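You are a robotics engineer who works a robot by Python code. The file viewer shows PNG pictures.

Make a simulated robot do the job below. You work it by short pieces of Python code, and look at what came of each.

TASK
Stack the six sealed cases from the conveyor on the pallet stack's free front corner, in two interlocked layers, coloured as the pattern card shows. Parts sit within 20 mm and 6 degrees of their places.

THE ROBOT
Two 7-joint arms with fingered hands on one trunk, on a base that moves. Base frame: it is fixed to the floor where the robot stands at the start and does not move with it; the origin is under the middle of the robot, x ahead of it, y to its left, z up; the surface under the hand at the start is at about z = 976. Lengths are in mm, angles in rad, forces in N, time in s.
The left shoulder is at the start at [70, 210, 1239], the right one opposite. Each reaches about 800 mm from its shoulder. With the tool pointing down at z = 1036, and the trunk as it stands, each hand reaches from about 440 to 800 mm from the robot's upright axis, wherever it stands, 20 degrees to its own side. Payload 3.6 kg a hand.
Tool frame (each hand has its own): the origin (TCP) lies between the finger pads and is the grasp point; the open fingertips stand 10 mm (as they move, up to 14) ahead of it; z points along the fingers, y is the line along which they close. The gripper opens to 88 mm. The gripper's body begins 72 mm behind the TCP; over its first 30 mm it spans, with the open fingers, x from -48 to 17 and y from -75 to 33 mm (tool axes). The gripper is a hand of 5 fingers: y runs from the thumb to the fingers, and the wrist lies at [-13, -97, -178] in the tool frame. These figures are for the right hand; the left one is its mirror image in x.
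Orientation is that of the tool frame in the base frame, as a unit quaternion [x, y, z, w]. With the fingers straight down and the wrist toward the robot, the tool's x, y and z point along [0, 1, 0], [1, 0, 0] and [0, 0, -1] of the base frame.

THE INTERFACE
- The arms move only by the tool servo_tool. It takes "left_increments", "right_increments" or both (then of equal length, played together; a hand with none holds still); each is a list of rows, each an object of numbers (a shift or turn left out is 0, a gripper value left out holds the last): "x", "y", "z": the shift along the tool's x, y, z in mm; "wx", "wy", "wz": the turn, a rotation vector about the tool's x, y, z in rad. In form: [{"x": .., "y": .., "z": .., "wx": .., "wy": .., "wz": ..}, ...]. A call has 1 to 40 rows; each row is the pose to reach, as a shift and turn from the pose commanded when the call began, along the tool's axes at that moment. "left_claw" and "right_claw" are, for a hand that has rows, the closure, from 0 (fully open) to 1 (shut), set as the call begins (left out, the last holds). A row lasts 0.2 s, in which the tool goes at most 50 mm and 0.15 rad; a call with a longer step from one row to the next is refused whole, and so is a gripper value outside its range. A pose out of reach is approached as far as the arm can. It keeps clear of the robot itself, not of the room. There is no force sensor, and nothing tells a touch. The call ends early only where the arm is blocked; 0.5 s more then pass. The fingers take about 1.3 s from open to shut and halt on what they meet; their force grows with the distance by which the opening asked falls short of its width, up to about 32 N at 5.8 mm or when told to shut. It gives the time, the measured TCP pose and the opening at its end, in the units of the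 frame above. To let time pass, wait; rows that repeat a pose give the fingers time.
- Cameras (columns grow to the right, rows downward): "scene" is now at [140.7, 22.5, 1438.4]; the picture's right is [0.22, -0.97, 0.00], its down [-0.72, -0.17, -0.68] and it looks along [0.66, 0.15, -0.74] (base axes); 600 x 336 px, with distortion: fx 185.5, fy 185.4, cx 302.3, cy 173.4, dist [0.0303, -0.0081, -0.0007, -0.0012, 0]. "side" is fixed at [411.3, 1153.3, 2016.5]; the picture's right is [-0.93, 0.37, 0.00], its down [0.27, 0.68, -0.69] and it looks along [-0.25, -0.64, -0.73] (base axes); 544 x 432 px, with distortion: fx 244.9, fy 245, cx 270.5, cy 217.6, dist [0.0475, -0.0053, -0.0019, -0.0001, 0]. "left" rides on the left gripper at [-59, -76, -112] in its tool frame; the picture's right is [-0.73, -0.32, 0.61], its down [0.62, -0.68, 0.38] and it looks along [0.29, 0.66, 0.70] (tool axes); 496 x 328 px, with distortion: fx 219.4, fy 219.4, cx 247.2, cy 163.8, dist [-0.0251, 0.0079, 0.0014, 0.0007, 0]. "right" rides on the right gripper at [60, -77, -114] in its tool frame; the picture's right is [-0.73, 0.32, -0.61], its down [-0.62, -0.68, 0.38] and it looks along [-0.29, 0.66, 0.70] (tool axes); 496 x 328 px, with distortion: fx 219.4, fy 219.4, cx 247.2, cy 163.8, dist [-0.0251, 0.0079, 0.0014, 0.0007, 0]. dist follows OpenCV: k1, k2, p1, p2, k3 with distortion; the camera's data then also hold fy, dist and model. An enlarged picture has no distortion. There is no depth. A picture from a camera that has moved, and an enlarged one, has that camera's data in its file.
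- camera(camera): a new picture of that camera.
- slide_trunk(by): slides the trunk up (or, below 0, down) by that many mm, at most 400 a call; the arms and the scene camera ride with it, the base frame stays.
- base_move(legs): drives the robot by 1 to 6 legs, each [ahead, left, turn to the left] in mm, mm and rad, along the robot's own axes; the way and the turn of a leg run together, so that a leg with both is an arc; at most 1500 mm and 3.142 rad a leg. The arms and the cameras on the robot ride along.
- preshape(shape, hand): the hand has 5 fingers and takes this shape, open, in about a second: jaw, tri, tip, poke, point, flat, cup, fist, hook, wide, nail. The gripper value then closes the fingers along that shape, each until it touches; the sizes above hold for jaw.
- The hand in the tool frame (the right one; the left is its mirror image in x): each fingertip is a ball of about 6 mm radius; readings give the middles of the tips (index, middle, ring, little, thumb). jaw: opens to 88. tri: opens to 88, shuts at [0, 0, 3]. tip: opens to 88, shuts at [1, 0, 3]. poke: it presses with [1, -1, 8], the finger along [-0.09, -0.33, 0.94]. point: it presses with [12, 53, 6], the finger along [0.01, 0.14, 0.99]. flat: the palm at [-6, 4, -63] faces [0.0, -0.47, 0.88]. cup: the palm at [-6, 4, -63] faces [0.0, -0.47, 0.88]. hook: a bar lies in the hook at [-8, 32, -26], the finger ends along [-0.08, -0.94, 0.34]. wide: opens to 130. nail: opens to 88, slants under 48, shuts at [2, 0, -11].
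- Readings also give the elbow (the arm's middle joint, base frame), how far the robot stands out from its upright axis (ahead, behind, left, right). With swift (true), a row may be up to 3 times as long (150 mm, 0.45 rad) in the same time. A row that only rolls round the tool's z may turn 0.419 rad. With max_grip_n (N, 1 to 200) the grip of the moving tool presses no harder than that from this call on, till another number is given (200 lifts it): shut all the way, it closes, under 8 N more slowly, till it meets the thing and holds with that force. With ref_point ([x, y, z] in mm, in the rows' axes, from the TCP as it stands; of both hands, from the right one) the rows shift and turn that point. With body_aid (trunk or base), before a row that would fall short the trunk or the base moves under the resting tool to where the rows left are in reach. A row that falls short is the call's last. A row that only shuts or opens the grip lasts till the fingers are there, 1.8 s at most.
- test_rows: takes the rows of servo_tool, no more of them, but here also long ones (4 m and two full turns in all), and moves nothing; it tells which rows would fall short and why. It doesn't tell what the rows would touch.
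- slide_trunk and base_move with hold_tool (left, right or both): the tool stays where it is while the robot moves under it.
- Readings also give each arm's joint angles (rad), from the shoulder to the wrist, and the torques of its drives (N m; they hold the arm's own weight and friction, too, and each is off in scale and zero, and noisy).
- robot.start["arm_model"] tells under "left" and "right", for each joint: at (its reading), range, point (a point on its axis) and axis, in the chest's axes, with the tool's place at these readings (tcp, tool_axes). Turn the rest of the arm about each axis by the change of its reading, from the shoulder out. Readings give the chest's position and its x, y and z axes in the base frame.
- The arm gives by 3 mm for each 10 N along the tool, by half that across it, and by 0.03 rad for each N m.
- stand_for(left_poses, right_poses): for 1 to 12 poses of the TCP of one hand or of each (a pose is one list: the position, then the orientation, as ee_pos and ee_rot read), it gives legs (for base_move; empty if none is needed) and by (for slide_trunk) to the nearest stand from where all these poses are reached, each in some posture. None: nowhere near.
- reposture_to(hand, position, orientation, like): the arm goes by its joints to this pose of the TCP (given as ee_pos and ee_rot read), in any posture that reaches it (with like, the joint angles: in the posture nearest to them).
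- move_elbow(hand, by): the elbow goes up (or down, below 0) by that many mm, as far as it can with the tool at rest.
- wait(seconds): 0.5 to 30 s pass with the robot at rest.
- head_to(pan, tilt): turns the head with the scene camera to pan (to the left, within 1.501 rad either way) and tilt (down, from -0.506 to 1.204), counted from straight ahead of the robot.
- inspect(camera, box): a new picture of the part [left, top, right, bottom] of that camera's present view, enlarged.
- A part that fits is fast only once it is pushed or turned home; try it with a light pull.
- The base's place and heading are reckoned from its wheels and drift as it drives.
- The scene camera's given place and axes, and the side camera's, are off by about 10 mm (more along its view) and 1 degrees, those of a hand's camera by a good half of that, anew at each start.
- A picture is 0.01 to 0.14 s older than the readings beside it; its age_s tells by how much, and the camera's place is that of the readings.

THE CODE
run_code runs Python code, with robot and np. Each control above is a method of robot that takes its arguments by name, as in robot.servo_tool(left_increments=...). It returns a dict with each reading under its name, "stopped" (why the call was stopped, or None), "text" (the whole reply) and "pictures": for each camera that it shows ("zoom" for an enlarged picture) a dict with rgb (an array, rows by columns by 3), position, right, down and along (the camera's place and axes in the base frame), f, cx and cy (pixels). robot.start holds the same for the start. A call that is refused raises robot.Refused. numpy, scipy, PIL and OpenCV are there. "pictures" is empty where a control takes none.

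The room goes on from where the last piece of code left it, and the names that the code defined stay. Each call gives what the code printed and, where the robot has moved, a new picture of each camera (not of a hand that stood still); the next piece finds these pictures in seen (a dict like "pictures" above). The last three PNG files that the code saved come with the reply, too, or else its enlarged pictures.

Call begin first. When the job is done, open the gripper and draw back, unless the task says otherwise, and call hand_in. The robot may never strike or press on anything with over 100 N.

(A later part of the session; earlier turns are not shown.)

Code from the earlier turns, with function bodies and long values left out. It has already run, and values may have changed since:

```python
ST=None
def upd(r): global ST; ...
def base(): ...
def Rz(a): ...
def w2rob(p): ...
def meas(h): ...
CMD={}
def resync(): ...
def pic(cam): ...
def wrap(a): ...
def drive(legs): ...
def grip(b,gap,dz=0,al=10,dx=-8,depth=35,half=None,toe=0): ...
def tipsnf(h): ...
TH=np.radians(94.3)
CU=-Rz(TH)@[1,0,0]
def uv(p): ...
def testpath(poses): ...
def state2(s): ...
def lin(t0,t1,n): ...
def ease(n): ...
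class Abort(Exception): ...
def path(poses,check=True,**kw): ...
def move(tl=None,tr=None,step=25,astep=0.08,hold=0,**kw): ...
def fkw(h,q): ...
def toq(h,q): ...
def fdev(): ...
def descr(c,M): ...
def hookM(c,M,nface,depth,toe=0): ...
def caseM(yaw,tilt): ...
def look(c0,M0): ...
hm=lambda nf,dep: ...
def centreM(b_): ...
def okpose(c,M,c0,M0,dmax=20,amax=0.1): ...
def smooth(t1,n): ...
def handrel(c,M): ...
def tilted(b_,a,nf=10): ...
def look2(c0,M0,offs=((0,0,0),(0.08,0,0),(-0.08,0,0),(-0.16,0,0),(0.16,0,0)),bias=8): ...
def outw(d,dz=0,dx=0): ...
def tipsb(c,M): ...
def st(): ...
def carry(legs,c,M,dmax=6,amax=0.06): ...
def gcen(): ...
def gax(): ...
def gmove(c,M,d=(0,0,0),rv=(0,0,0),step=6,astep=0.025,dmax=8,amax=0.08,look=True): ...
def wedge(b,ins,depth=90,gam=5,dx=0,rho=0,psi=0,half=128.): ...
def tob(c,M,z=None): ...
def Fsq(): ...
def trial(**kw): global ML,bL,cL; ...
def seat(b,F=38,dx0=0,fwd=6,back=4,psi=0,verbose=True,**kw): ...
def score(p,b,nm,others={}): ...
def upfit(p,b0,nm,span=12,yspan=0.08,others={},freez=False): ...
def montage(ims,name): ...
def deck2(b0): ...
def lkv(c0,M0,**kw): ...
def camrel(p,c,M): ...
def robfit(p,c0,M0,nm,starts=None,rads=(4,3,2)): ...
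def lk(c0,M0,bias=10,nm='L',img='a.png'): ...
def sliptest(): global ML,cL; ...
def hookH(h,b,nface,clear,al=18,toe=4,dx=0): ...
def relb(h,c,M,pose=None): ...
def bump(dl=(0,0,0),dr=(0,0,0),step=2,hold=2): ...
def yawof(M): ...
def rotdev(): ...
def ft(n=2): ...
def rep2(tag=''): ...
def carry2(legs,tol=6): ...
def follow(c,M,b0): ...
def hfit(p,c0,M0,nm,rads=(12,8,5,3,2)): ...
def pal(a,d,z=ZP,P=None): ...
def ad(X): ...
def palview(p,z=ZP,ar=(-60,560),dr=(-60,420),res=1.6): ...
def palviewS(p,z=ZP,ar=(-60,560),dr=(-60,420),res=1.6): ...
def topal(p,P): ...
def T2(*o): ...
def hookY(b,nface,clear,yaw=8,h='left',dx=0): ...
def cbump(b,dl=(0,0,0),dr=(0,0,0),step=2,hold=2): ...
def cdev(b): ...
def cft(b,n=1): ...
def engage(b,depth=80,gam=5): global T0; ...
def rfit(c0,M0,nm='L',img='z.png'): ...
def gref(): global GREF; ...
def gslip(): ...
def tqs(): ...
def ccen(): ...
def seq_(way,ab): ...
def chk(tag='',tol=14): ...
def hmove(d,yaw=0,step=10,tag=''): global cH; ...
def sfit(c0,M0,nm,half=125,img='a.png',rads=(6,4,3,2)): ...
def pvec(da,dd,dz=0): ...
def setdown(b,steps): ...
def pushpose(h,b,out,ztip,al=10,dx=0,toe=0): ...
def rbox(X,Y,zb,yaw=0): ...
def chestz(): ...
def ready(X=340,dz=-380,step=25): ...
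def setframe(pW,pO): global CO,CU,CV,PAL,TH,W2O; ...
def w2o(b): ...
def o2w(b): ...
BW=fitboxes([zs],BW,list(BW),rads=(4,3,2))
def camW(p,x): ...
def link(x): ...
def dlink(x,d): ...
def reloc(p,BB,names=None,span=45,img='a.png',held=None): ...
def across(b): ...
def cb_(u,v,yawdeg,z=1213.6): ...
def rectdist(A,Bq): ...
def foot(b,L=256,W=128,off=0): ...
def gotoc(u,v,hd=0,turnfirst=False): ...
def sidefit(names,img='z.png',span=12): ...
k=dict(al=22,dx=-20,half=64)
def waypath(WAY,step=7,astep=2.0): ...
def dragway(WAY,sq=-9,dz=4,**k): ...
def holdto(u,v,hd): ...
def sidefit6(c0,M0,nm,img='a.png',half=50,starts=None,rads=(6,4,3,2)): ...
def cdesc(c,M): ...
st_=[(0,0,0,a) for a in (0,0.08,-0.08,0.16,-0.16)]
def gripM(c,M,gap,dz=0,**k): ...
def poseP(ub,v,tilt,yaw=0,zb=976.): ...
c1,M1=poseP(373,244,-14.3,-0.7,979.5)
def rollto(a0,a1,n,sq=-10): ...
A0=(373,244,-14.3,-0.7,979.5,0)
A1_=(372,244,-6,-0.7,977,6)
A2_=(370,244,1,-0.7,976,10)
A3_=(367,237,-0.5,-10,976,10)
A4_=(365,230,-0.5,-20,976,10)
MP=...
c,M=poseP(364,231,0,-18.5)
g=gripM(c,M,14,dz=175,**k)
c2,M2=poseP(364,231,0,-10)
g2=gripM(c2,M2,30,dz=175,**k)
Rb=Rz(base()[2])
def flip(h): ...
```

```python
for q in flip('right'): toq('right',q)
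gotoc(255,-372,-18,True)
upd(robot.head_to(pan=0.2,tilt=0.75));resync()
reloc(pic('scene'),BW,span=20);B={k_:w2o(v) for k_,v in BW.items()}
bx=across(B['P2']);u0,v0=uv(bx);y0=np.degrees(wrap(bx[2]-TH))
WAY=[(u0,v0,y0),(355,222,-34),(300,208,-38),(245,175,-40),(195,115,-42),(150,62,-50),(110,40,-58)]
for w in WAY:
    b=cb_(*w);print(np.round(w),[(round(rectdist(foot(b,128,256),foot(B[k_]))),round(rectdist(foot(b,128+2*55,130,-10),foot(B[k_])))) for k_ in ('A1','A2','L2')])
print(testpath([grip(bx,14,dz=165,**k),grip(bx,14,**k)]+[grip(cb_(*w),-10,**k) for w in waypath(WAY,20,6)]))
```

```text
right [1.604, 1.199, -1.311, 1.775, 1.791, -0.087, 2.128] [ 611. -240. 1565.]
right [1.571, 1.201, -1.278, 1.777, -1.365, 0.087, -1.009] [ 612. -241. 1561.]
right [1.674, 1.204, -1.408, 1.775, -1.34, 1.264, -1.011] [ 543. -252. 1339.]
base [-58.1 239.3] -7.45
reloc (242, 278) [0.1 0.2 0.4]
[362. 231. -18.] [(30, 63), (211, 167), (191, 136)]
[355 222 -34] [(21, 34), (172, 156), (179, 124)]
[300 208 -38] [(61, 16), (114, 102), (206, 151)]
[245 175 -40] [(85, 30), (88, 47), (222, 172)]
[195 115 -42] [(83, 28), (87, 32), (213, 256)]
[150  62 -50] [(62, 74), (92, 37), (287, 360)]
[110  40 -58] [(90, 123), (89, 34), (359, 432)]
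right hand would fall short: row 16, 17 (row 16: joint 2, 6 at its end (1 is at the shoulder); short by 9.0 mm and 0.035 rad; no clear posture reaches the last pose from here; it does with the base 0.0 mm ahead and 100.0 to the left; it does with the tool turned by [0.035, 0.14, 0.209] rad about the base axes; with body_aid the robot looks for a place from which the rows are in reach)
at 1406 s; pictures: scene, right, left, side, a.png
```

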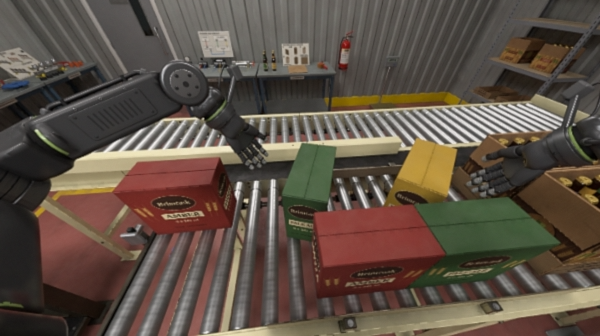

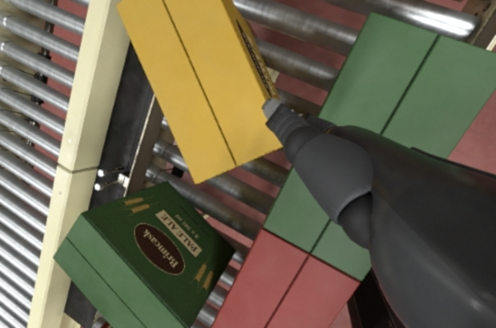

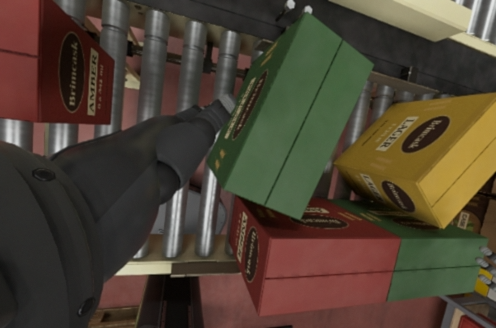

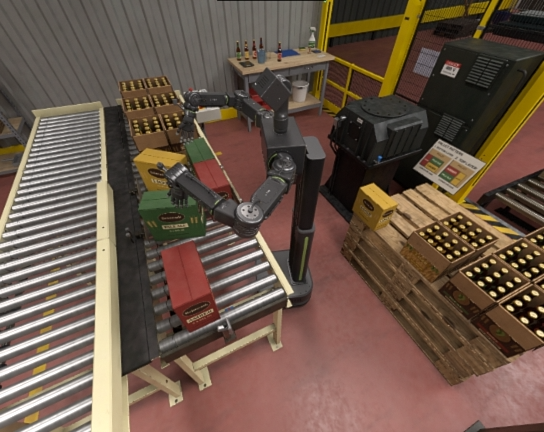

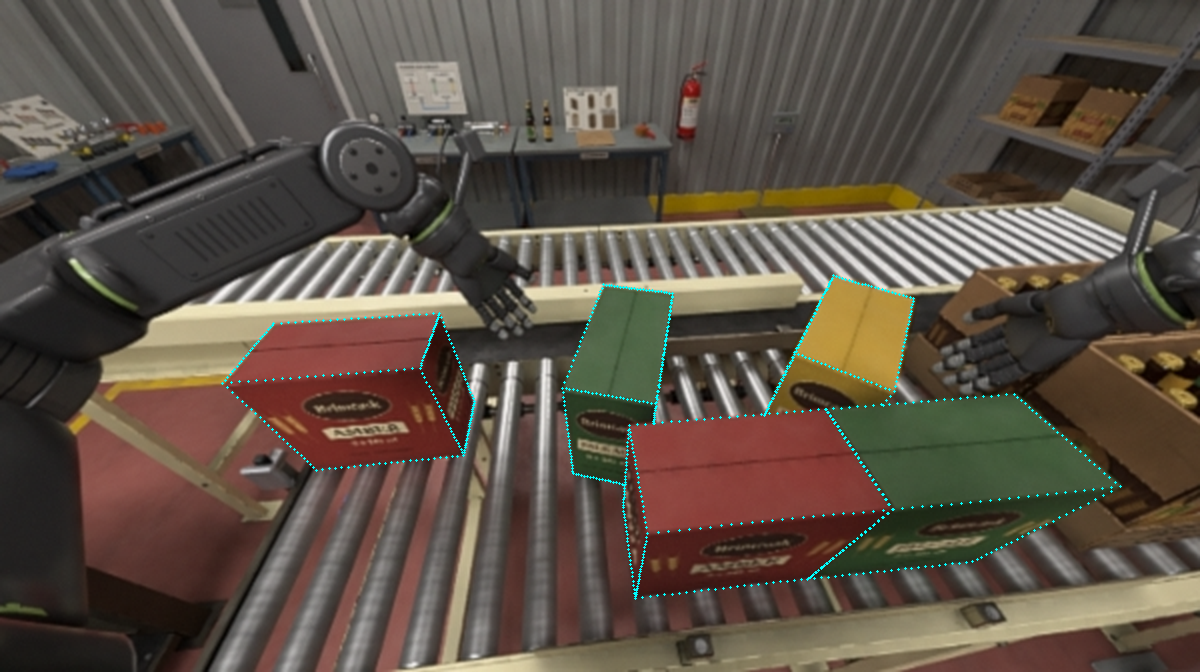

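```python
def dragchk(WAY,nm,sq=-10,dz=9,acr=True,**k):
    for w0,w1 in zip(WAY[:-1],WAY[1:]):
        ws=waypath([w0,w1],6,1.6);ps=[grip(cb_(*w),sq,dz=dz,**k) for w in ws];path(ps+[ps[-1]]*2)
        b=cb_(*w1);b[2]-=np.pi/2*acr;c0,M0=centreM(b);c,M,sc=sidefit6(c0,M0,nm[0],starts=[(0,0,0,0),(0,8,0,0),(0,-8,0,0),(0,0,0,0.08),(0,0,0,-0.08),(10,0,0,0),(-10,0,0,0)])
        print(np.round(w1),fdev(),sc,*cdesc(c,M));B[nm]=tob(c,M,1213.6);BW[nm]=o2w(B[nm])
        if np.linalg.norm(c-c0)>22 or M[2,2]<np.cos(0.08): raise Abort('case not following')
move(*grip(bx,14,dz=165,**k),step=25,hold=1);move(*grip(bx,14,**k),step=18,hold=2);resync()
move(*grip(bx,-10,**k),step=4,hold=2);print(fdev())
dragchk([WAY[0],(357,226,-30),(335,220,-37),(290,205,-39),(245,175,-40),(195,115,-43)],'P2',**k)
```

```text
[[0.0, -18.0, -9.0], [-8.0, 23.0, -13.0]]
[357 226 -30] [[-5.0, -24.0, -6.0], [-10.0, 27.0, 4.0]] (61, 69) uv [356. 227.] z 1094.0 up(u,v) [0.2 0.2] yaw -115.3
[335 220 -37] [[-9.0, -17.0, -5.0], [5.0, 32.0, 1.0]] (61, 67) uv [335. 219.] z 1094.0 up(u,v) [0.2 0. ] yaw -125.1
[290 205 -39] [[-9.0, -17.0, -13.0], [-2.0, 26.0, 1.0]] (56, 62) uv [289. 208.] z 1094.0 up(u,v) [ 0.4 -0.1] yaw -127.6
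[245 175 -40] [[-11.0, -19.0, -8.0], [-4.0, 27.0, -0.0]] (57, 66) uv [246. 180.] z 1095.0 up(u,v) [0.2 0. ] yaw -129.5
[195 115 -43] [[-15.0, -22.0, -11.0], [2.0, 19.0, -0.0]] (65, 70) uv [197. 123.] z 1094.0 up(u,v) [0.2 0.1] yaw -132.5
at 1429 s; pictures: scene, right, left, side, a.png
```

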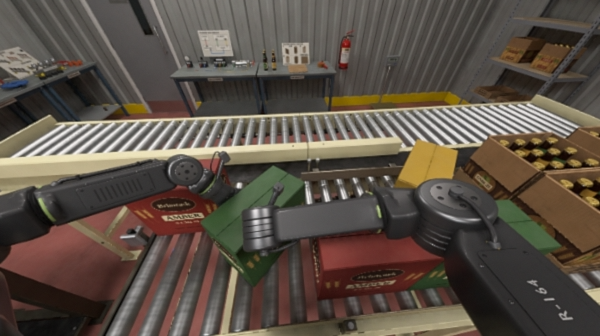

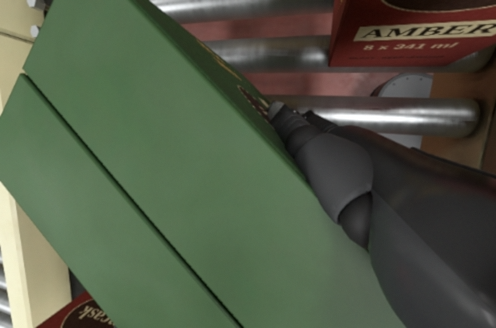

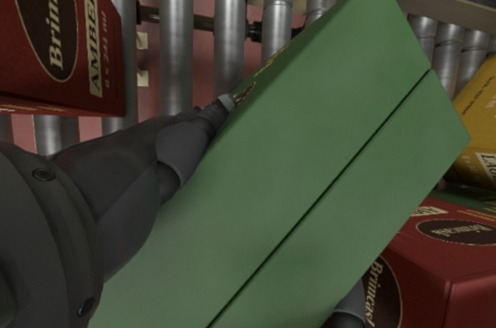

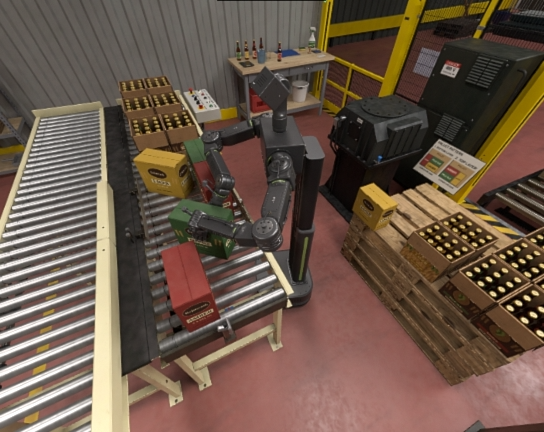

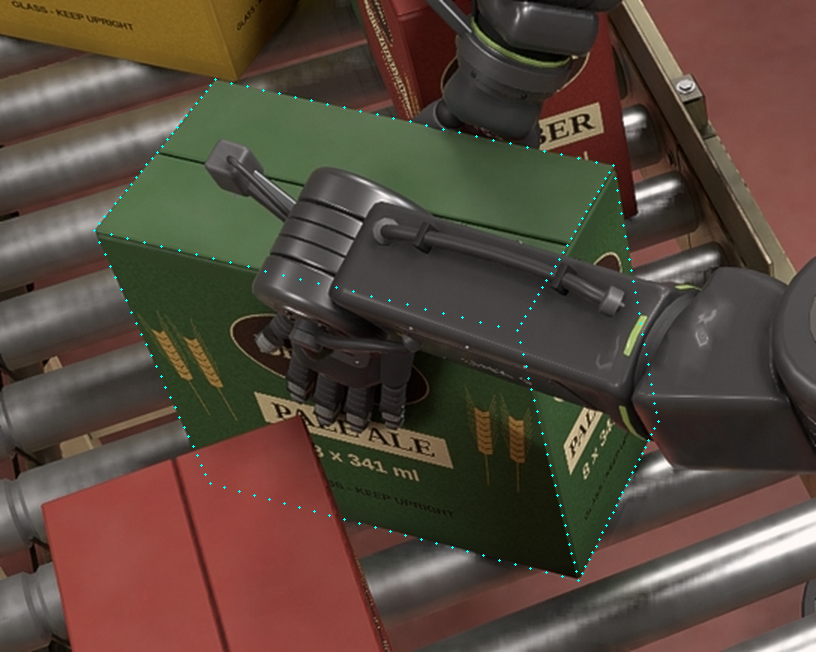

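```python
w0=(195,115,-43)
for w1 in ((160,68,-48),(170,80,-46),(180,92,-44)):
    if testpath([grip(cb_(*w),-10,dz=9,**k) for w in waypath([w0,w1],6,1.6)]+[grip(cb_(*w1),14,**k),grip(cb_(*w1),14,dz=160,**k)]).startswith('every'): break
dragchk([w0,w1],'P2',**k)
b=cb_(*w1);move(*grip(b,-2,dz=3,**k),step=3);move(*grip(b,14,**k),step=5,hold=1);resync();move(*grip(b,14,dz=160,**k),step=25)
g=grip(rbox(490,0,976),20,dz=160,al=22);move(*g,step=25,astep=0.08)
gotoc(215,-450,12,False)
upd(robot.head_to(pan=0.,tilt=0.75));resync();sidefit(['P2'])
reloc(pic('scene'),BW,span=20);B={k_:w2o(v) for k_,v in BW.items()}
k2=dict(al=22,dx=-8)
def endbox(b): return np.r_[b[:2],TH+(wrap(2*(b[2]-TH))/2),b[3]]
be=endbox(B['P2']);u0,v0=uv(be);y0=np.degrees(be[2]-TH)
WAY=[(u0,v0,y0),(120,45,38),(95,25,20),(80,5,0)]
for w in waypath([WAY[0]]+WAY,30,10):
    b=cb_(*w);print(np.round(w),[(round(rectdist(foot(b),foot(B[k_]))),round(rectdist(foot(b,256+2*58,120,0),foot(B[k_])))) for k_ in ('A1','A2')],min(uv(p)[1] for p in foot(b)).round(0))
print(testpath([grip(be,14,dz=160,**k2),grip(be,14,**k2)]+[grip(cb_(*w),-10,**k2) for w in waypath(WAY,20,6)]))
```

```text
[160  68 -48] [[-13.0, -24.0, -11.0], [6.0, 19.0, -3.0]] (55, 68) uv [160.  76.] z 1097.0 up(u,v) [-0.5 -0.3] yaw -137.8
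base [-145.4  266.8] 22.86
P2 (62, 71) [164.  75.] -137.3
reloc (196, 217) [ 0.2  0.  -0.5]
[164.  75.  43.] [(69, 73), (90, 94)] -58.0
[120.  45.  38.] [(82, 66), (87, 91)] -84.0
[95. 25. 20.] [(105, 52), (102, 106)] -79.0
[88. 15. 10.] [(118, 61), (112, 116)] -70.0
[80.  5.  0.] [(134, 76), (119, 123)] -59.0
left hand would fall short: row 1, 2, 3, 4 (row 1: joint 6, 7 at its end (1 is at the shoulder); short by 43.0 mm and 0.297 rad; another posture of the arm reaches the last pose; with body_aid the robot looks for a place from which the rows are in reach)
at 1446 s; pictures: scene, right, left, side, z.png, a.png
```

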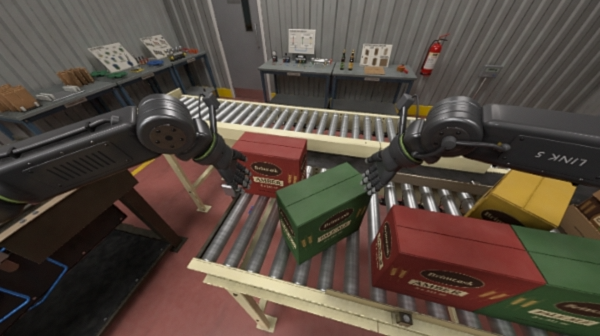

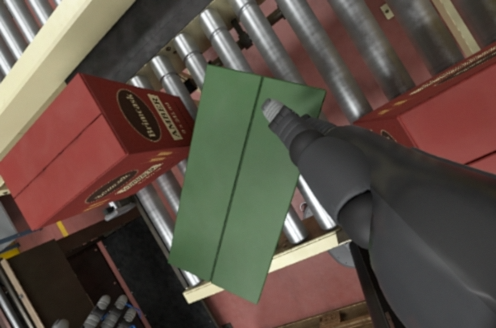

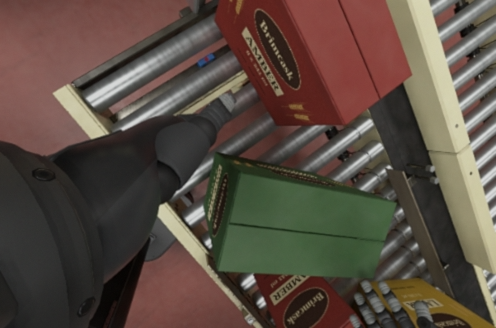

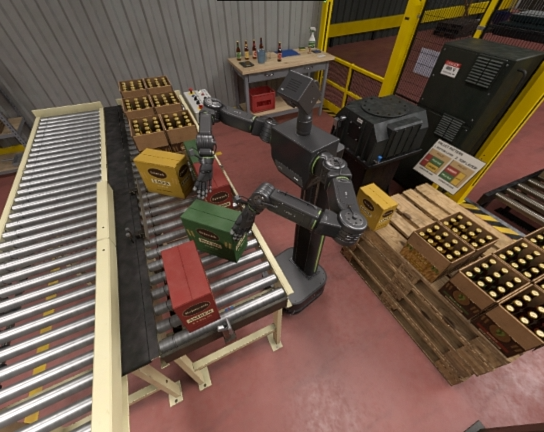

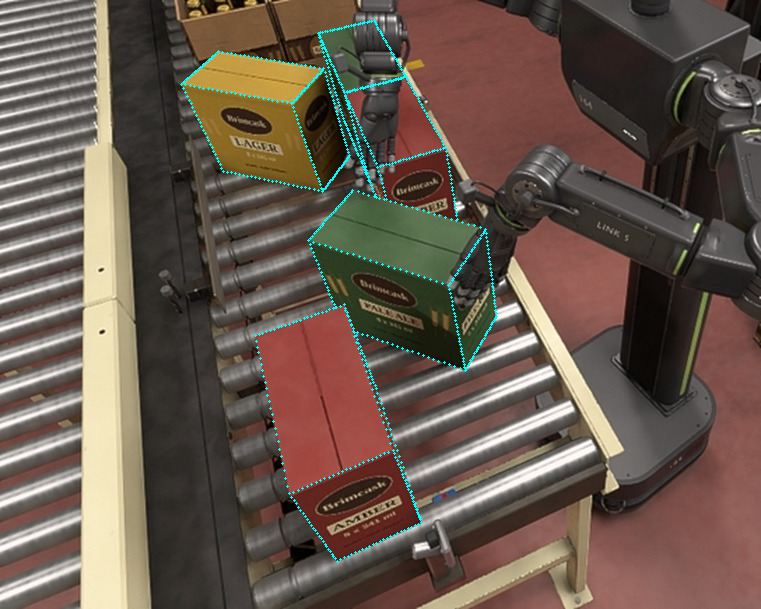

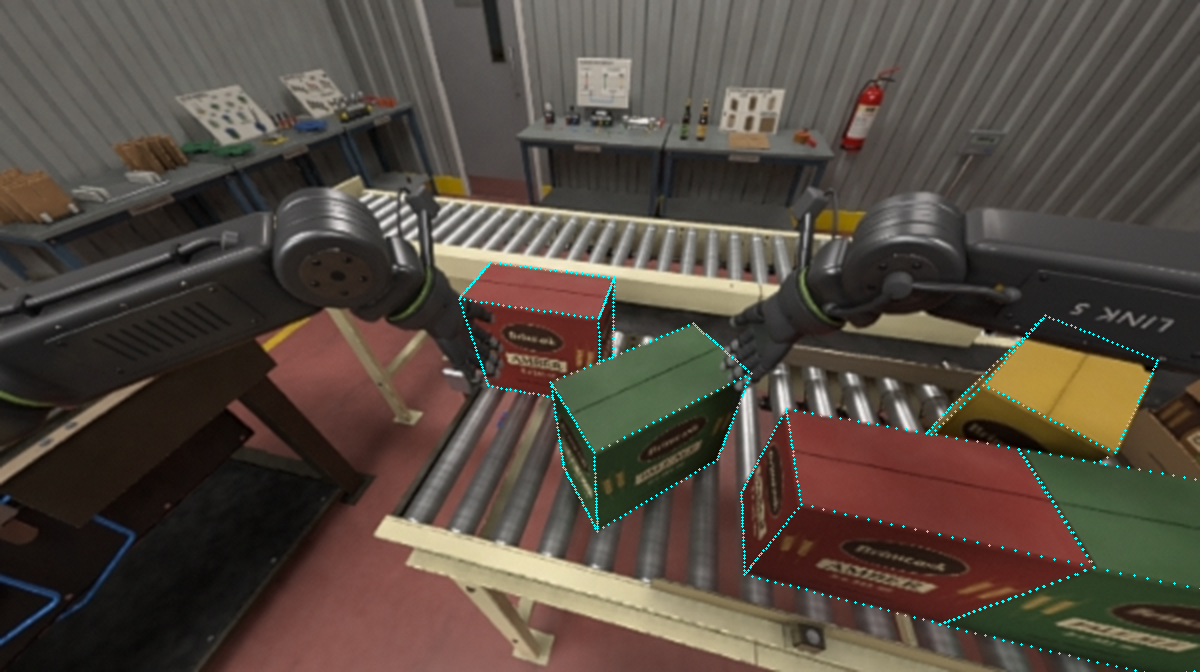

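```python
gotoc(300,-430,30,False);resync()
reloc(pic('scene'),BW,span=20);B={k_:w2o(v) for k_,v in BW.items()}
be=endbox(B['P2']);u0,v0=uv(be);y0=np.degrees(be[2]-TH);WAY=[(u0,v0,y0),(120,45,38),(95,25,20),(80,5,0)]
tx=testpath([grip(be,14,dz=160,**k2),grip(be,14,**k2)]+[grip(cb_(*w),-10,**k2) for w in waypath(WAY,20,6)]);print(tx)
if tx.startswith('every'):
    move(*grip(be,14,dz=160,**k2),step=25,hold=1);move(*grip(be,14,**k2),step=18,hold=2);resync();move(*grip(be,-11,**k2),step=4,hold=2);print(fdev())
    dragchk(WAY,'P2',sq=-11,acr=False,**k2)
```

```text
base [-101.7  189.5] 40.34
reloc (154, 168) [ 0.6  1.5 -0.3]
left hand would fall short: row 2, 3, 4, 5, 6 (row 2: joint 3, 7 at its end (1 is at the shoulder); short by 152.0 mm and 0.017 rad; another posture of the arm reaches the last pose; with body_aid the robot looks for a place from which the rows are in reach)
at 1449 s; pictures: scene, right, left, side, a.png
```

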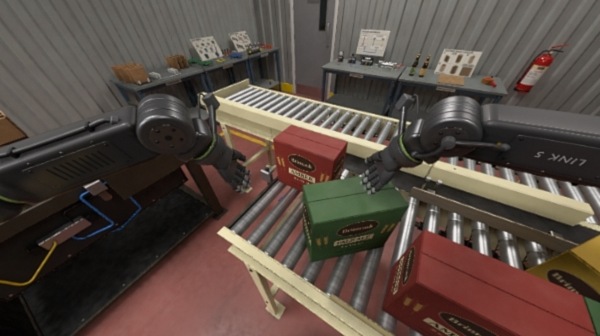

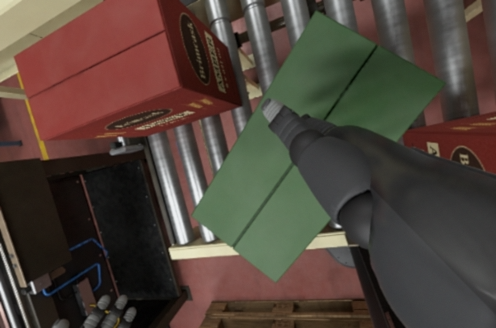

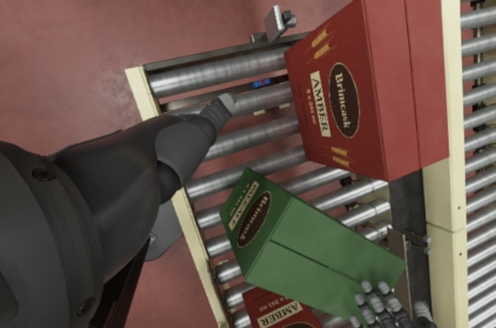

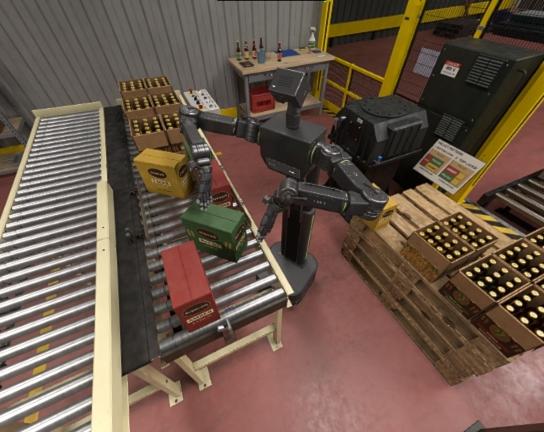

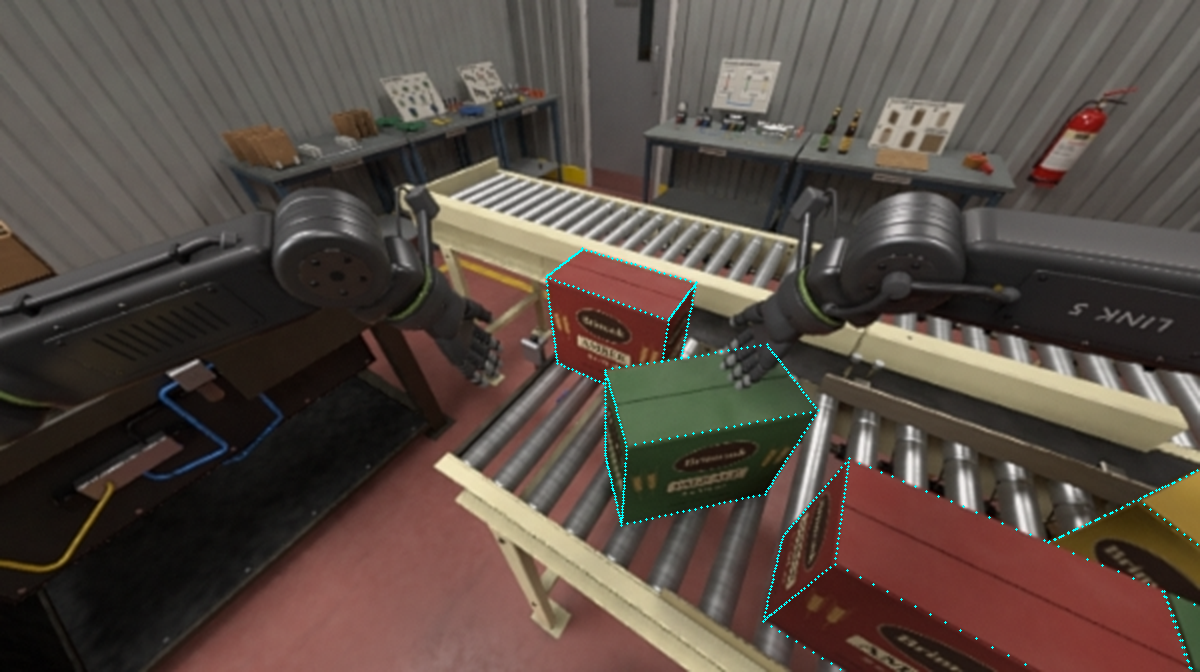

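```python
Rb=Rz(base()[2]);move((CMD['left'][0]+Rb@[0,90,15],CMD['left'][1]),(CMD['right'][0]+Rb@[20,-110,0],CMD['right'][1]))
for q in flip('left'): toq('left',q)
resync()
tx=testpath([grip(be,14,dz=160,**k2),grip(be,14,**k2)]+[grip(cb_(*w),-10,**k2) for w in waypath(WAY,20,6)]);print(tx)
if tx.startswith('every'):
    move(*grip(be,14,dz=160,**k2),step=25,hold=1);move(*grip(be,14,**k2),step=18,hold=2);resync();move(*grip(be,-11,**k2),step=4,hold=2);print(fdev())
    dragchk(WAY,'P2',sq=-11,acr=False,**k2)
```

```text
left [1.625, 1.213, -1.36, 2.028, 1.7, -0.072, 2.347] [ 536.  148. 1547.]
left [1.656, 1.206, -1.367, 2.021, -1.471, 0.082, -0.744] [ 536.  148. 1552.]
left [1.581, 1.211, -1.312, 2.037, -1.417, 1.237, -0.812] [ 489.  187. 1330.]
every row is in reach
[[0.0, -17.0, 1.0], [-8.0, 27.0, 4.0]]
[120  45  38] [[2.0, -14.0, -1.0], [-8.0, 29.0, 10.0]] (65, 78) uv [121.  45.] z 1094.0 up(u,v) [ 0.3 -0.1] yaw 38.7
[95 25 20] [[-2.0, -19.0, -8.0], [4.0, 29.0, 2.0]] (66, 74) uv [96. 22.] z 1094.0 up(u,v) [ 0.3 -0.1] yaw 21.6
[80  5  0] [[-11.0, -19.0, -7.0], [14.0, 20.0, 0.0]] (67, 75) uv [79.  1.] z 1094.0 up(u,v) [ 0.2 -0.1] yaw 2.4
at 1477 s; pictures: scene, right, left, side, a.png
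```

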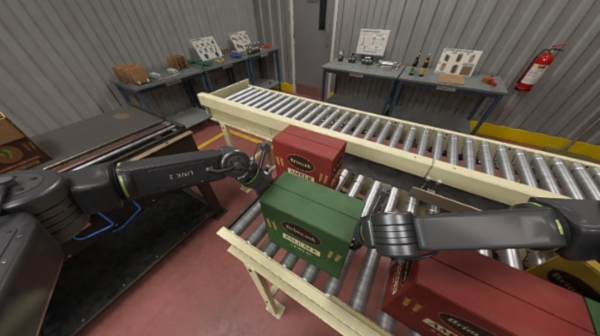

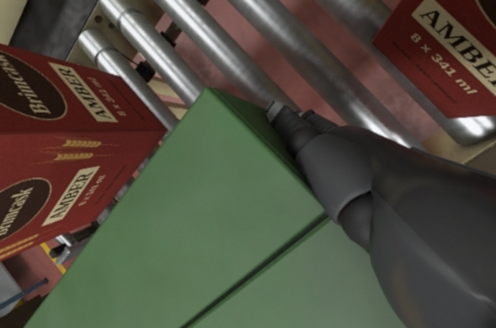

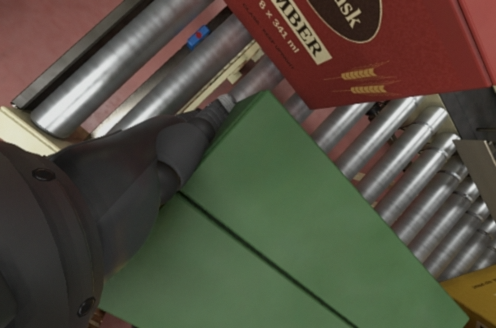

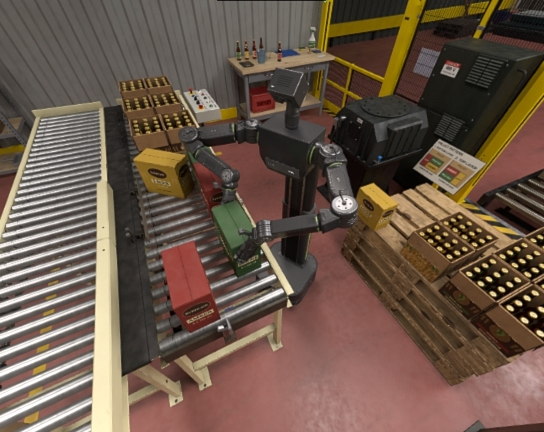

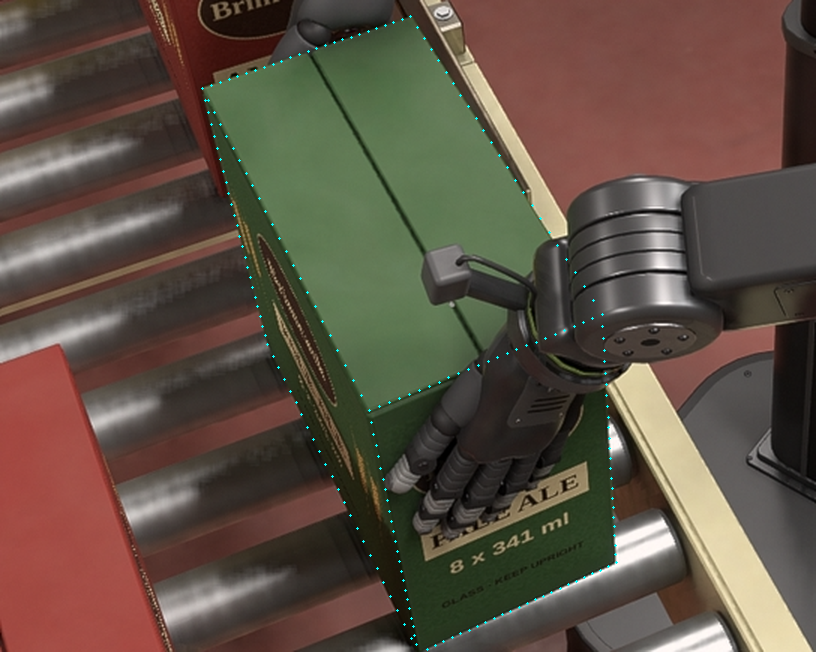

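```python
def release(b,k):
    move(*grip(b,-3,dz=3,**k),step=3);move(*grip(b,14,**k),step=5,hold=1);resync();move(*grip(b,14,dz=160,**k),step=25)
def take(b,k,sq=-11):
    move(*grip(b,14,dz=160,**k),step=25,hold=1);move(*grip(b,14,**k),step=18,hold=2);resync();move(*grip(b,sq,**k),step=4,hold=2);print('squeeze',fdev())
def hover(X=490): move(*grip(rbox(X,0,976),40,dz=160,al=22),step=25,astep=0.08)
def relocC(pan=0.,names=None):
    global B
    upd(robot.head_to(pan=float(pan),tilt=0.75));resync();reloc(pic('scene'),BW,span=20,names=names);B={k_:w2o(v) for k_,v in BW.items()}
release(cb_(80,5,0),k2);hover();sidefit(['P2'])
gotoc(300,-500,0,False);gotoc(-110,-480,0,True);relocC(-0.3)
be=endbox(B['P2']);u0,v0=uv(be);y0=np.degrees(be[2]-TH);WAY=[(u0,v0,y0),(-40,0,0),(-120,0,0),(-156,0,0)]
tx=testpath([grip(be,14,dz=160,**k2),grip(be,14,**k2)]+[grip(cb_(*w),-10,**k2) for w in waypath(WAY,20,6)]);print(tx)
take(be,k2,-9);dragchk(WAY,'P2',sq=-9,dz=5,acr=False,**k2)
```

```text
P2 (75, 87) [79.  1.] 1.9
base [-181.4  168.5] 11.17
base [-232.9  586.8] 11.29
reloc (176, 186) [-6.6 -0.3  2. ]
every row is in reach
squeeze [[-6.0, -20.0, -0.0], [-3.0, 18.0, -2.0]]
[-40   0   0] [[-8.0, -7.0, 1.0], [-0.0, 33.0, 4.0]] (55, 64) uv [-37.  -1.] z 1095.0 up(u,v) [ 0.3 -0.2] yaw 0.3
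[-120    0    0] [[-4.0, -6.0, -2.0], [1.0, 34.0, 1.0]] (53, 57) uv [-118.   -1.] z 1095.0 up(u,v) [ 0.3 -0.3] yaw 0.6
[-156    0    0] [[-6.0, -11.0, -0.0], [-1.0, 25.0, 2.0]] (53, 60) uv [-156.   -1.] z 1095.0 up(u,v) [ 0.3 -0.2] yaw 0.5
at 1512 s; pictures: scene, right, left, side, z.png, a.png
```

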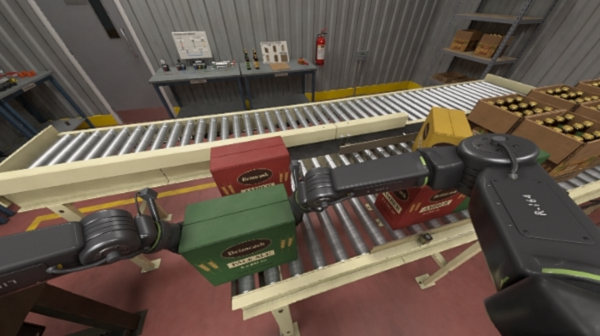

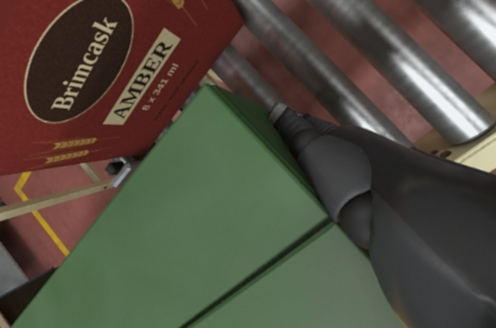

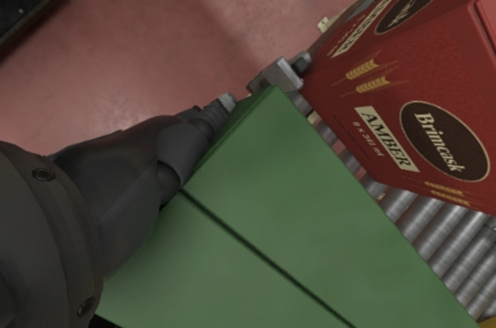

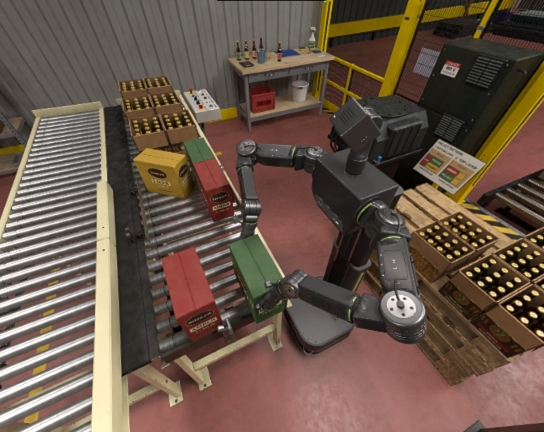

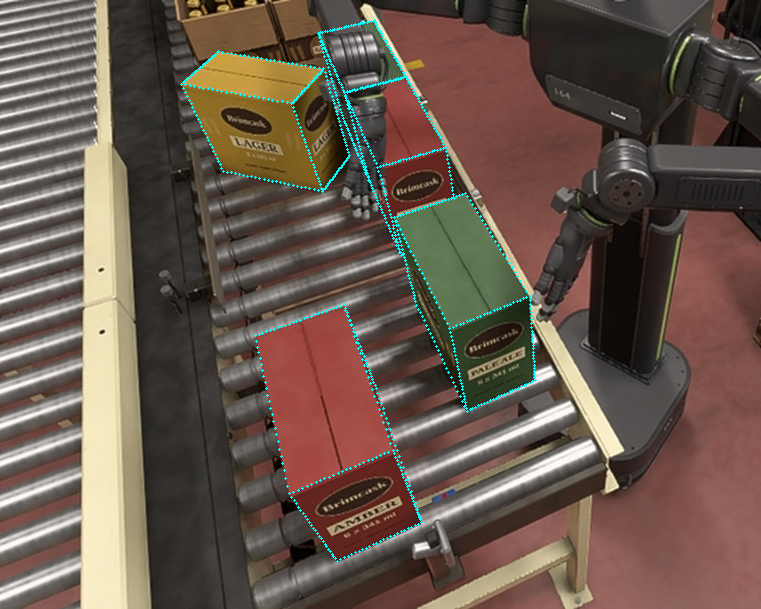

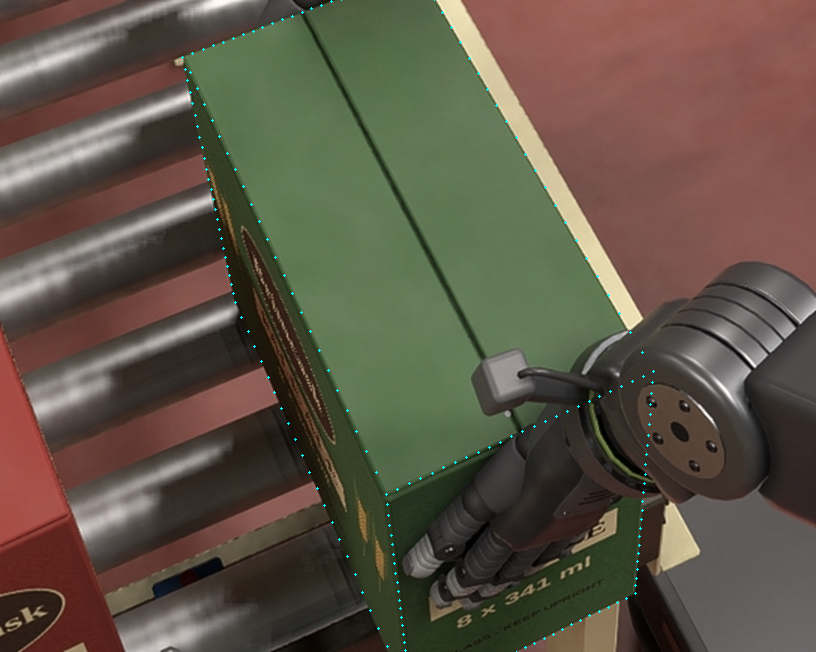

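```python
release(cb_(-156,0,0),k2)
def prep(nm):
    upd(robot.preshape(shape='hook',hand='left'));upd(robot.preshape(shape='wide',hand='right'));upd(robot.head_to(pan=0.,tilt=0.8));resync()
    b=endbox(B[nm]);b[3]=1213.6
    hl=hookY(b,80,8);wr=wedge(b,-45,depth=80,gam=5,dx=7,psi=-8,rho=2)[1]
    up=[(hl[0]+[0,0,200],hl[1]),(wr[0]+[0,0,150],wr[1])]
    move(*up,step=25,astep=0.12);move(hl,wr,step=20,hold=1);resync()
    c,M=sfit(*centreM(b),nm[0]);b=tob(c,M,1213.6);print(uv(b).round(1),ST['left_joint angles'],ST['right_joint angles'],ST['chest position'][2]);return b
bH=prep('P2')
```

```text
S (81, 83) rob [ 472.    41.3 1094. ] tilt [0.2 0.3] yaw 0.6 pal [  503.1 -1059.5  1094. ] -179.5 L [[183, -18, -13], [182, 32, -13]] R [[-160, -76, 148], [-182, 63, 150]]
[-152.9   -0.9] [1.299, 0.984, -2.157, 1.709, -1.963, 0.218, -0.539] [1.34, 0.941, -2.203, 1.653, -2.145, -0.766, -1.449] 1403.1
at 1526 s; pictures: scene, right, left, side, a.png
```

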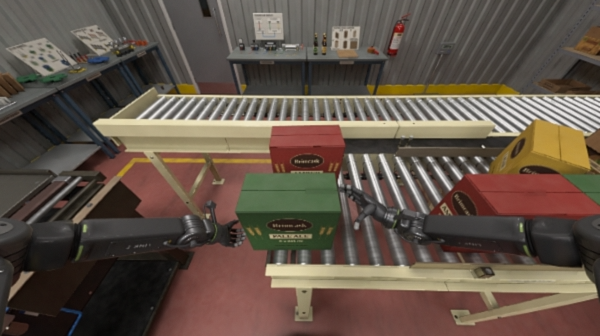

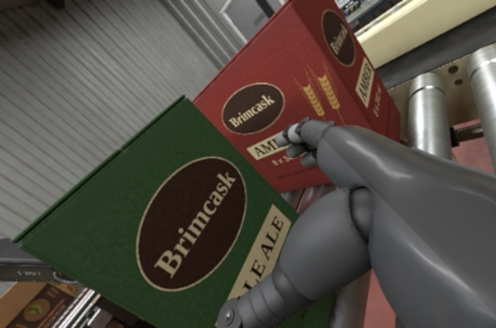

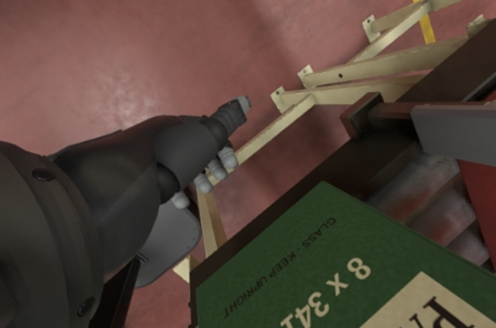

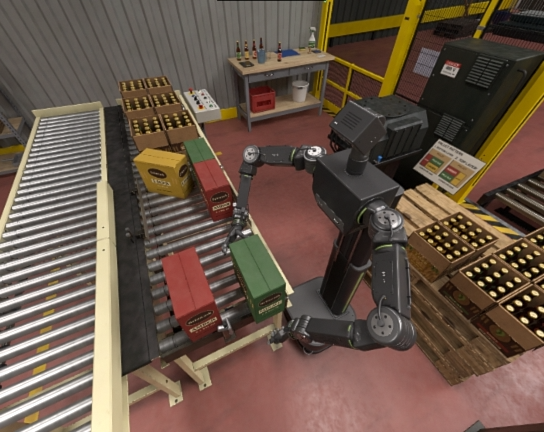

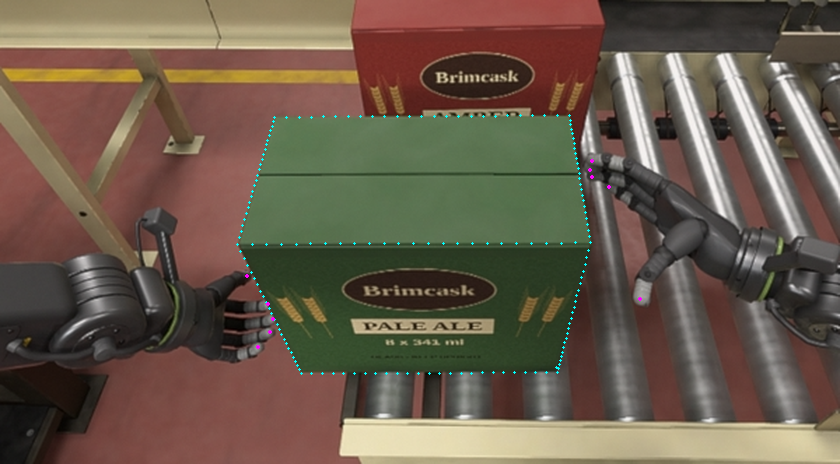

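```python
upd(robot.move_elbow(hand='left',by=-110.));resync();print(ST['left_joint angles'],w2rob(np.array(ST['left_elbow'])).round(0))
upd(robot.move_elbow(hand='right',by=-40.));resync();print(ST['right_joint angles'],w2rob(np.array(ST['right_elbow'])).round(0))
engage(bH)
```

```text
[0.391, 0.96, -0.92, 1.7, -1.986, 0.71, -1.002] [ 162.  449. 1231.]
[1.016, 1.012, -1.745, 1.641, -2.503, -0.62, -1.22] [ 225. -453. 1305.]
fingers in [ 0. -1.  1.]
fingers on -2 [-7. -1.  2.]
palm on 2 [ 1. -4. -1.]
thumb on 4 [-9.  5.  2.]
hook on -15 [[-1.0, -8.0, 24.0], [-4.0, 6.0, 2.0]] [[6.0, -11.0, 25.0], [4.0, 6.0, 7.0]] [[12, 45, 31], [-3, 50, 35], [-18, 43, 34], [-34, 31, 26], [47, 45, 7]]
at 1559 s; pictures: scene, right, left, side
```

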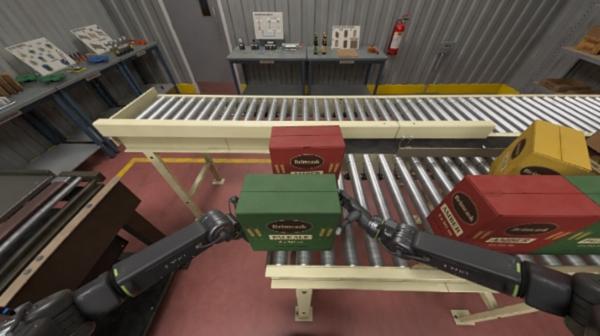

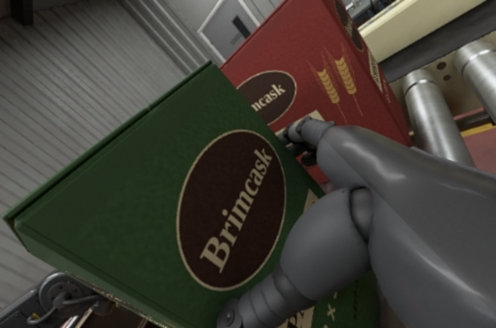

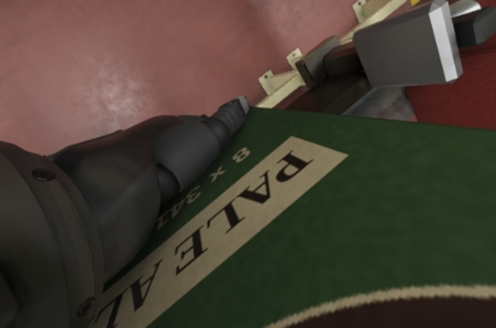

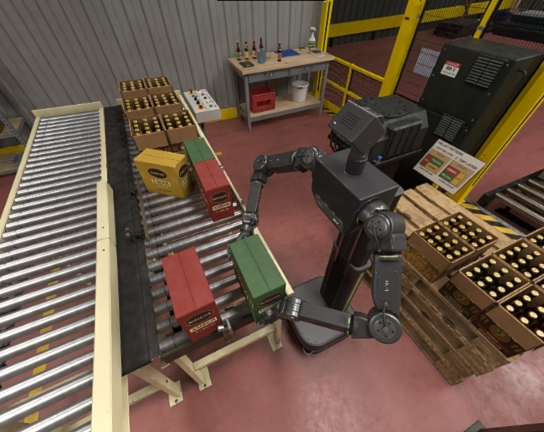

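```python
def lift0(b,nm):
    cbump(b,(0,-3,3),(0,4,0));f=cft(b);print(f.tolist())
    cbump(b,(0,-1,2),(0,2,4));f=cft(b);print(f.tolist())
    for i in range(3):
        F=(f[1][1]-f[0][1])/2;e=float(np.clip((18.5-F)*0.3,-2,2))
        cbump(b,(0,-e,5),(0,e,6));f=cft(b,2);print(f.tolist(),cdev(b))
        if np.linalg.norm(f[0])>46: raise Abort('hook load high')
    c,M=centreM(b);return sfit(c+[0,0,14],M,nm)
cH,MH=lift0(bH,'P');print(tipsnf('left'))
```

```text
[[-2.0, -13.0, 32.0], [-2.0, 12.0, 1.0]]
[[2.0, -21.0, 32.0], [2.0, 18.0, 3.0]]
[[3.0, -23.0, 32.0], [-1.0, 17.0, 11.0]] [[2.0, -25.0, 34.0], [4.0, 15.0, 13.0]]
[[3.0, -20.0, 31.0], [-2.0, 14.0, 13.0]] [[2.0, -24.0, 33.0], [4.0, 13.0, 18.0]]
[[3.0, -21.0, 32.0], [-2.0, 16.0, 12.0]] [[2.0, -25.0, 33.0], [4.0, 19.0, 16.0]]
S (79, 84) rob [ 473.4   41.7 1109.7] tilt [ 1.7 -1.1] yaw -1.2 pal [  503.5 -1061.   1109.7] 178.7 L [[105, -26, 2], [102, 27, 0]] R [[-122, -69, 153], [-131, 73, 153]]
[[14, 45, 31], [-3, 50, 35], [-18, 43, 34], [-37, 30, 27], [48, 45, 8]]
at 1571 s; pictures: scene, right, left, side, a.png
```

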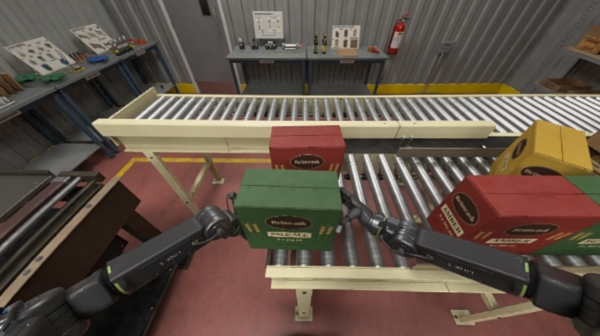

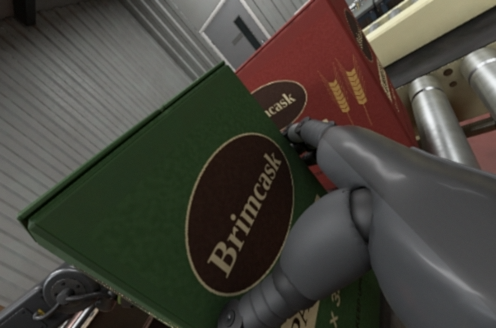

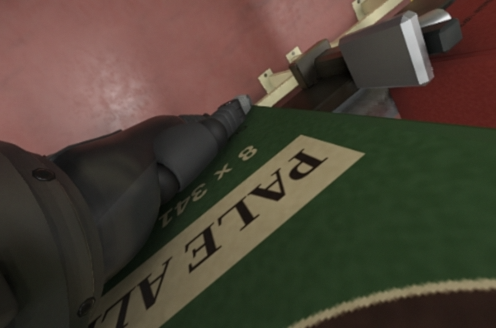

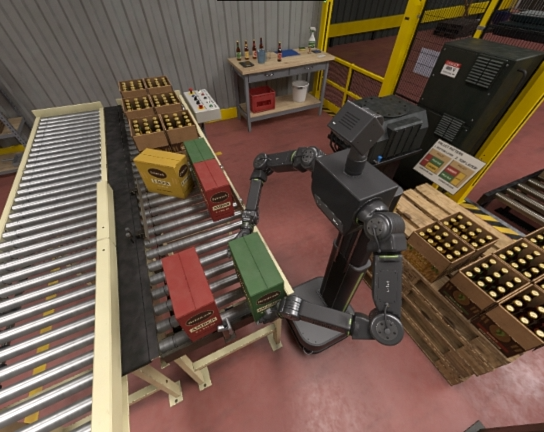

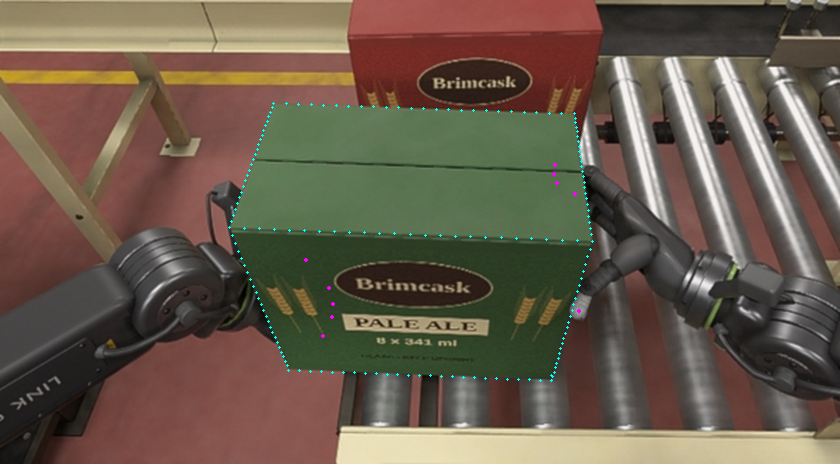

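```python
def hdrive(legs,nm,fit=True):
    global cH,MH
    b0=base();drive(legs);cH,MH=follow(cH,MH,b0);f=np.array(ft(1));g=gslip();print(ST['stopped'],f.tolist(),g)
    if ST['stopped'] or f[0][2]<22 or f[1][1]<9 or max(abs(g[0][0]),abs(g[0][1]))>14: raise Abort('grip changed')
    if fit: cH,MH=sfit(cH,MH,nm)
gref()
hdrive([[-25,0,0]],'P');hdrive([[0,0,0.035]],'P');hdrive([[25,-12,0]],'P')
```

```text
base [-254.4  586.5] 11.12
None [[5.0, -22.0, 32.0], [-1.0, 15.0, 13.0]] [(0, 0, 0.99), (-1, 0, 1.0)]
S (71, 83) rob [ 469.4   39.4 1109.6] tilt [ 1.9 -1.1] yaw -1.1 pal [  503.7 -1036.1  1109.6] 178.6 L [[105, -24, 2], [103, 29, 2]] R [[-122, -69, 153], [-131, 73, 153]]
base [-256.   583.3] 13.29
None [[2.0, -20.0, 33.0], [-4.0, 14.0, 14.0]] [(1, 0, 0.97), (-1, -1, 0.97)]
S (71, 81) rob [ 471.3   40.7 1111.4] tilt [ 2.5 -1.2] yaw -1.4 pal [  520.  -1033.8  1111.4] -179.5 L [[105, -27, 3], [102, 29, 1]] R [[-121, -68, 154], [-130, 73, 153]]
base [-230.4  581.2] 13.29
None [[2.0, -21.0, 34.0], [-4.0, 15.0, 13.0]] [(1, 1, 0.99), (0, -1, 0.98)]
S (78, 81) rob [ 471.4   37.  1114. ] tilt [ 2.2 -1.2] yaw -1.2 pal [  509.2 -1058.8  1114. ] -179.3 L [[104, -25, 3], [100, 31, 1]] R [[-120, -69, 154], [-129, 72, 154]]
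at 1578 s; pictures: scene, right, left, side, a.png
```

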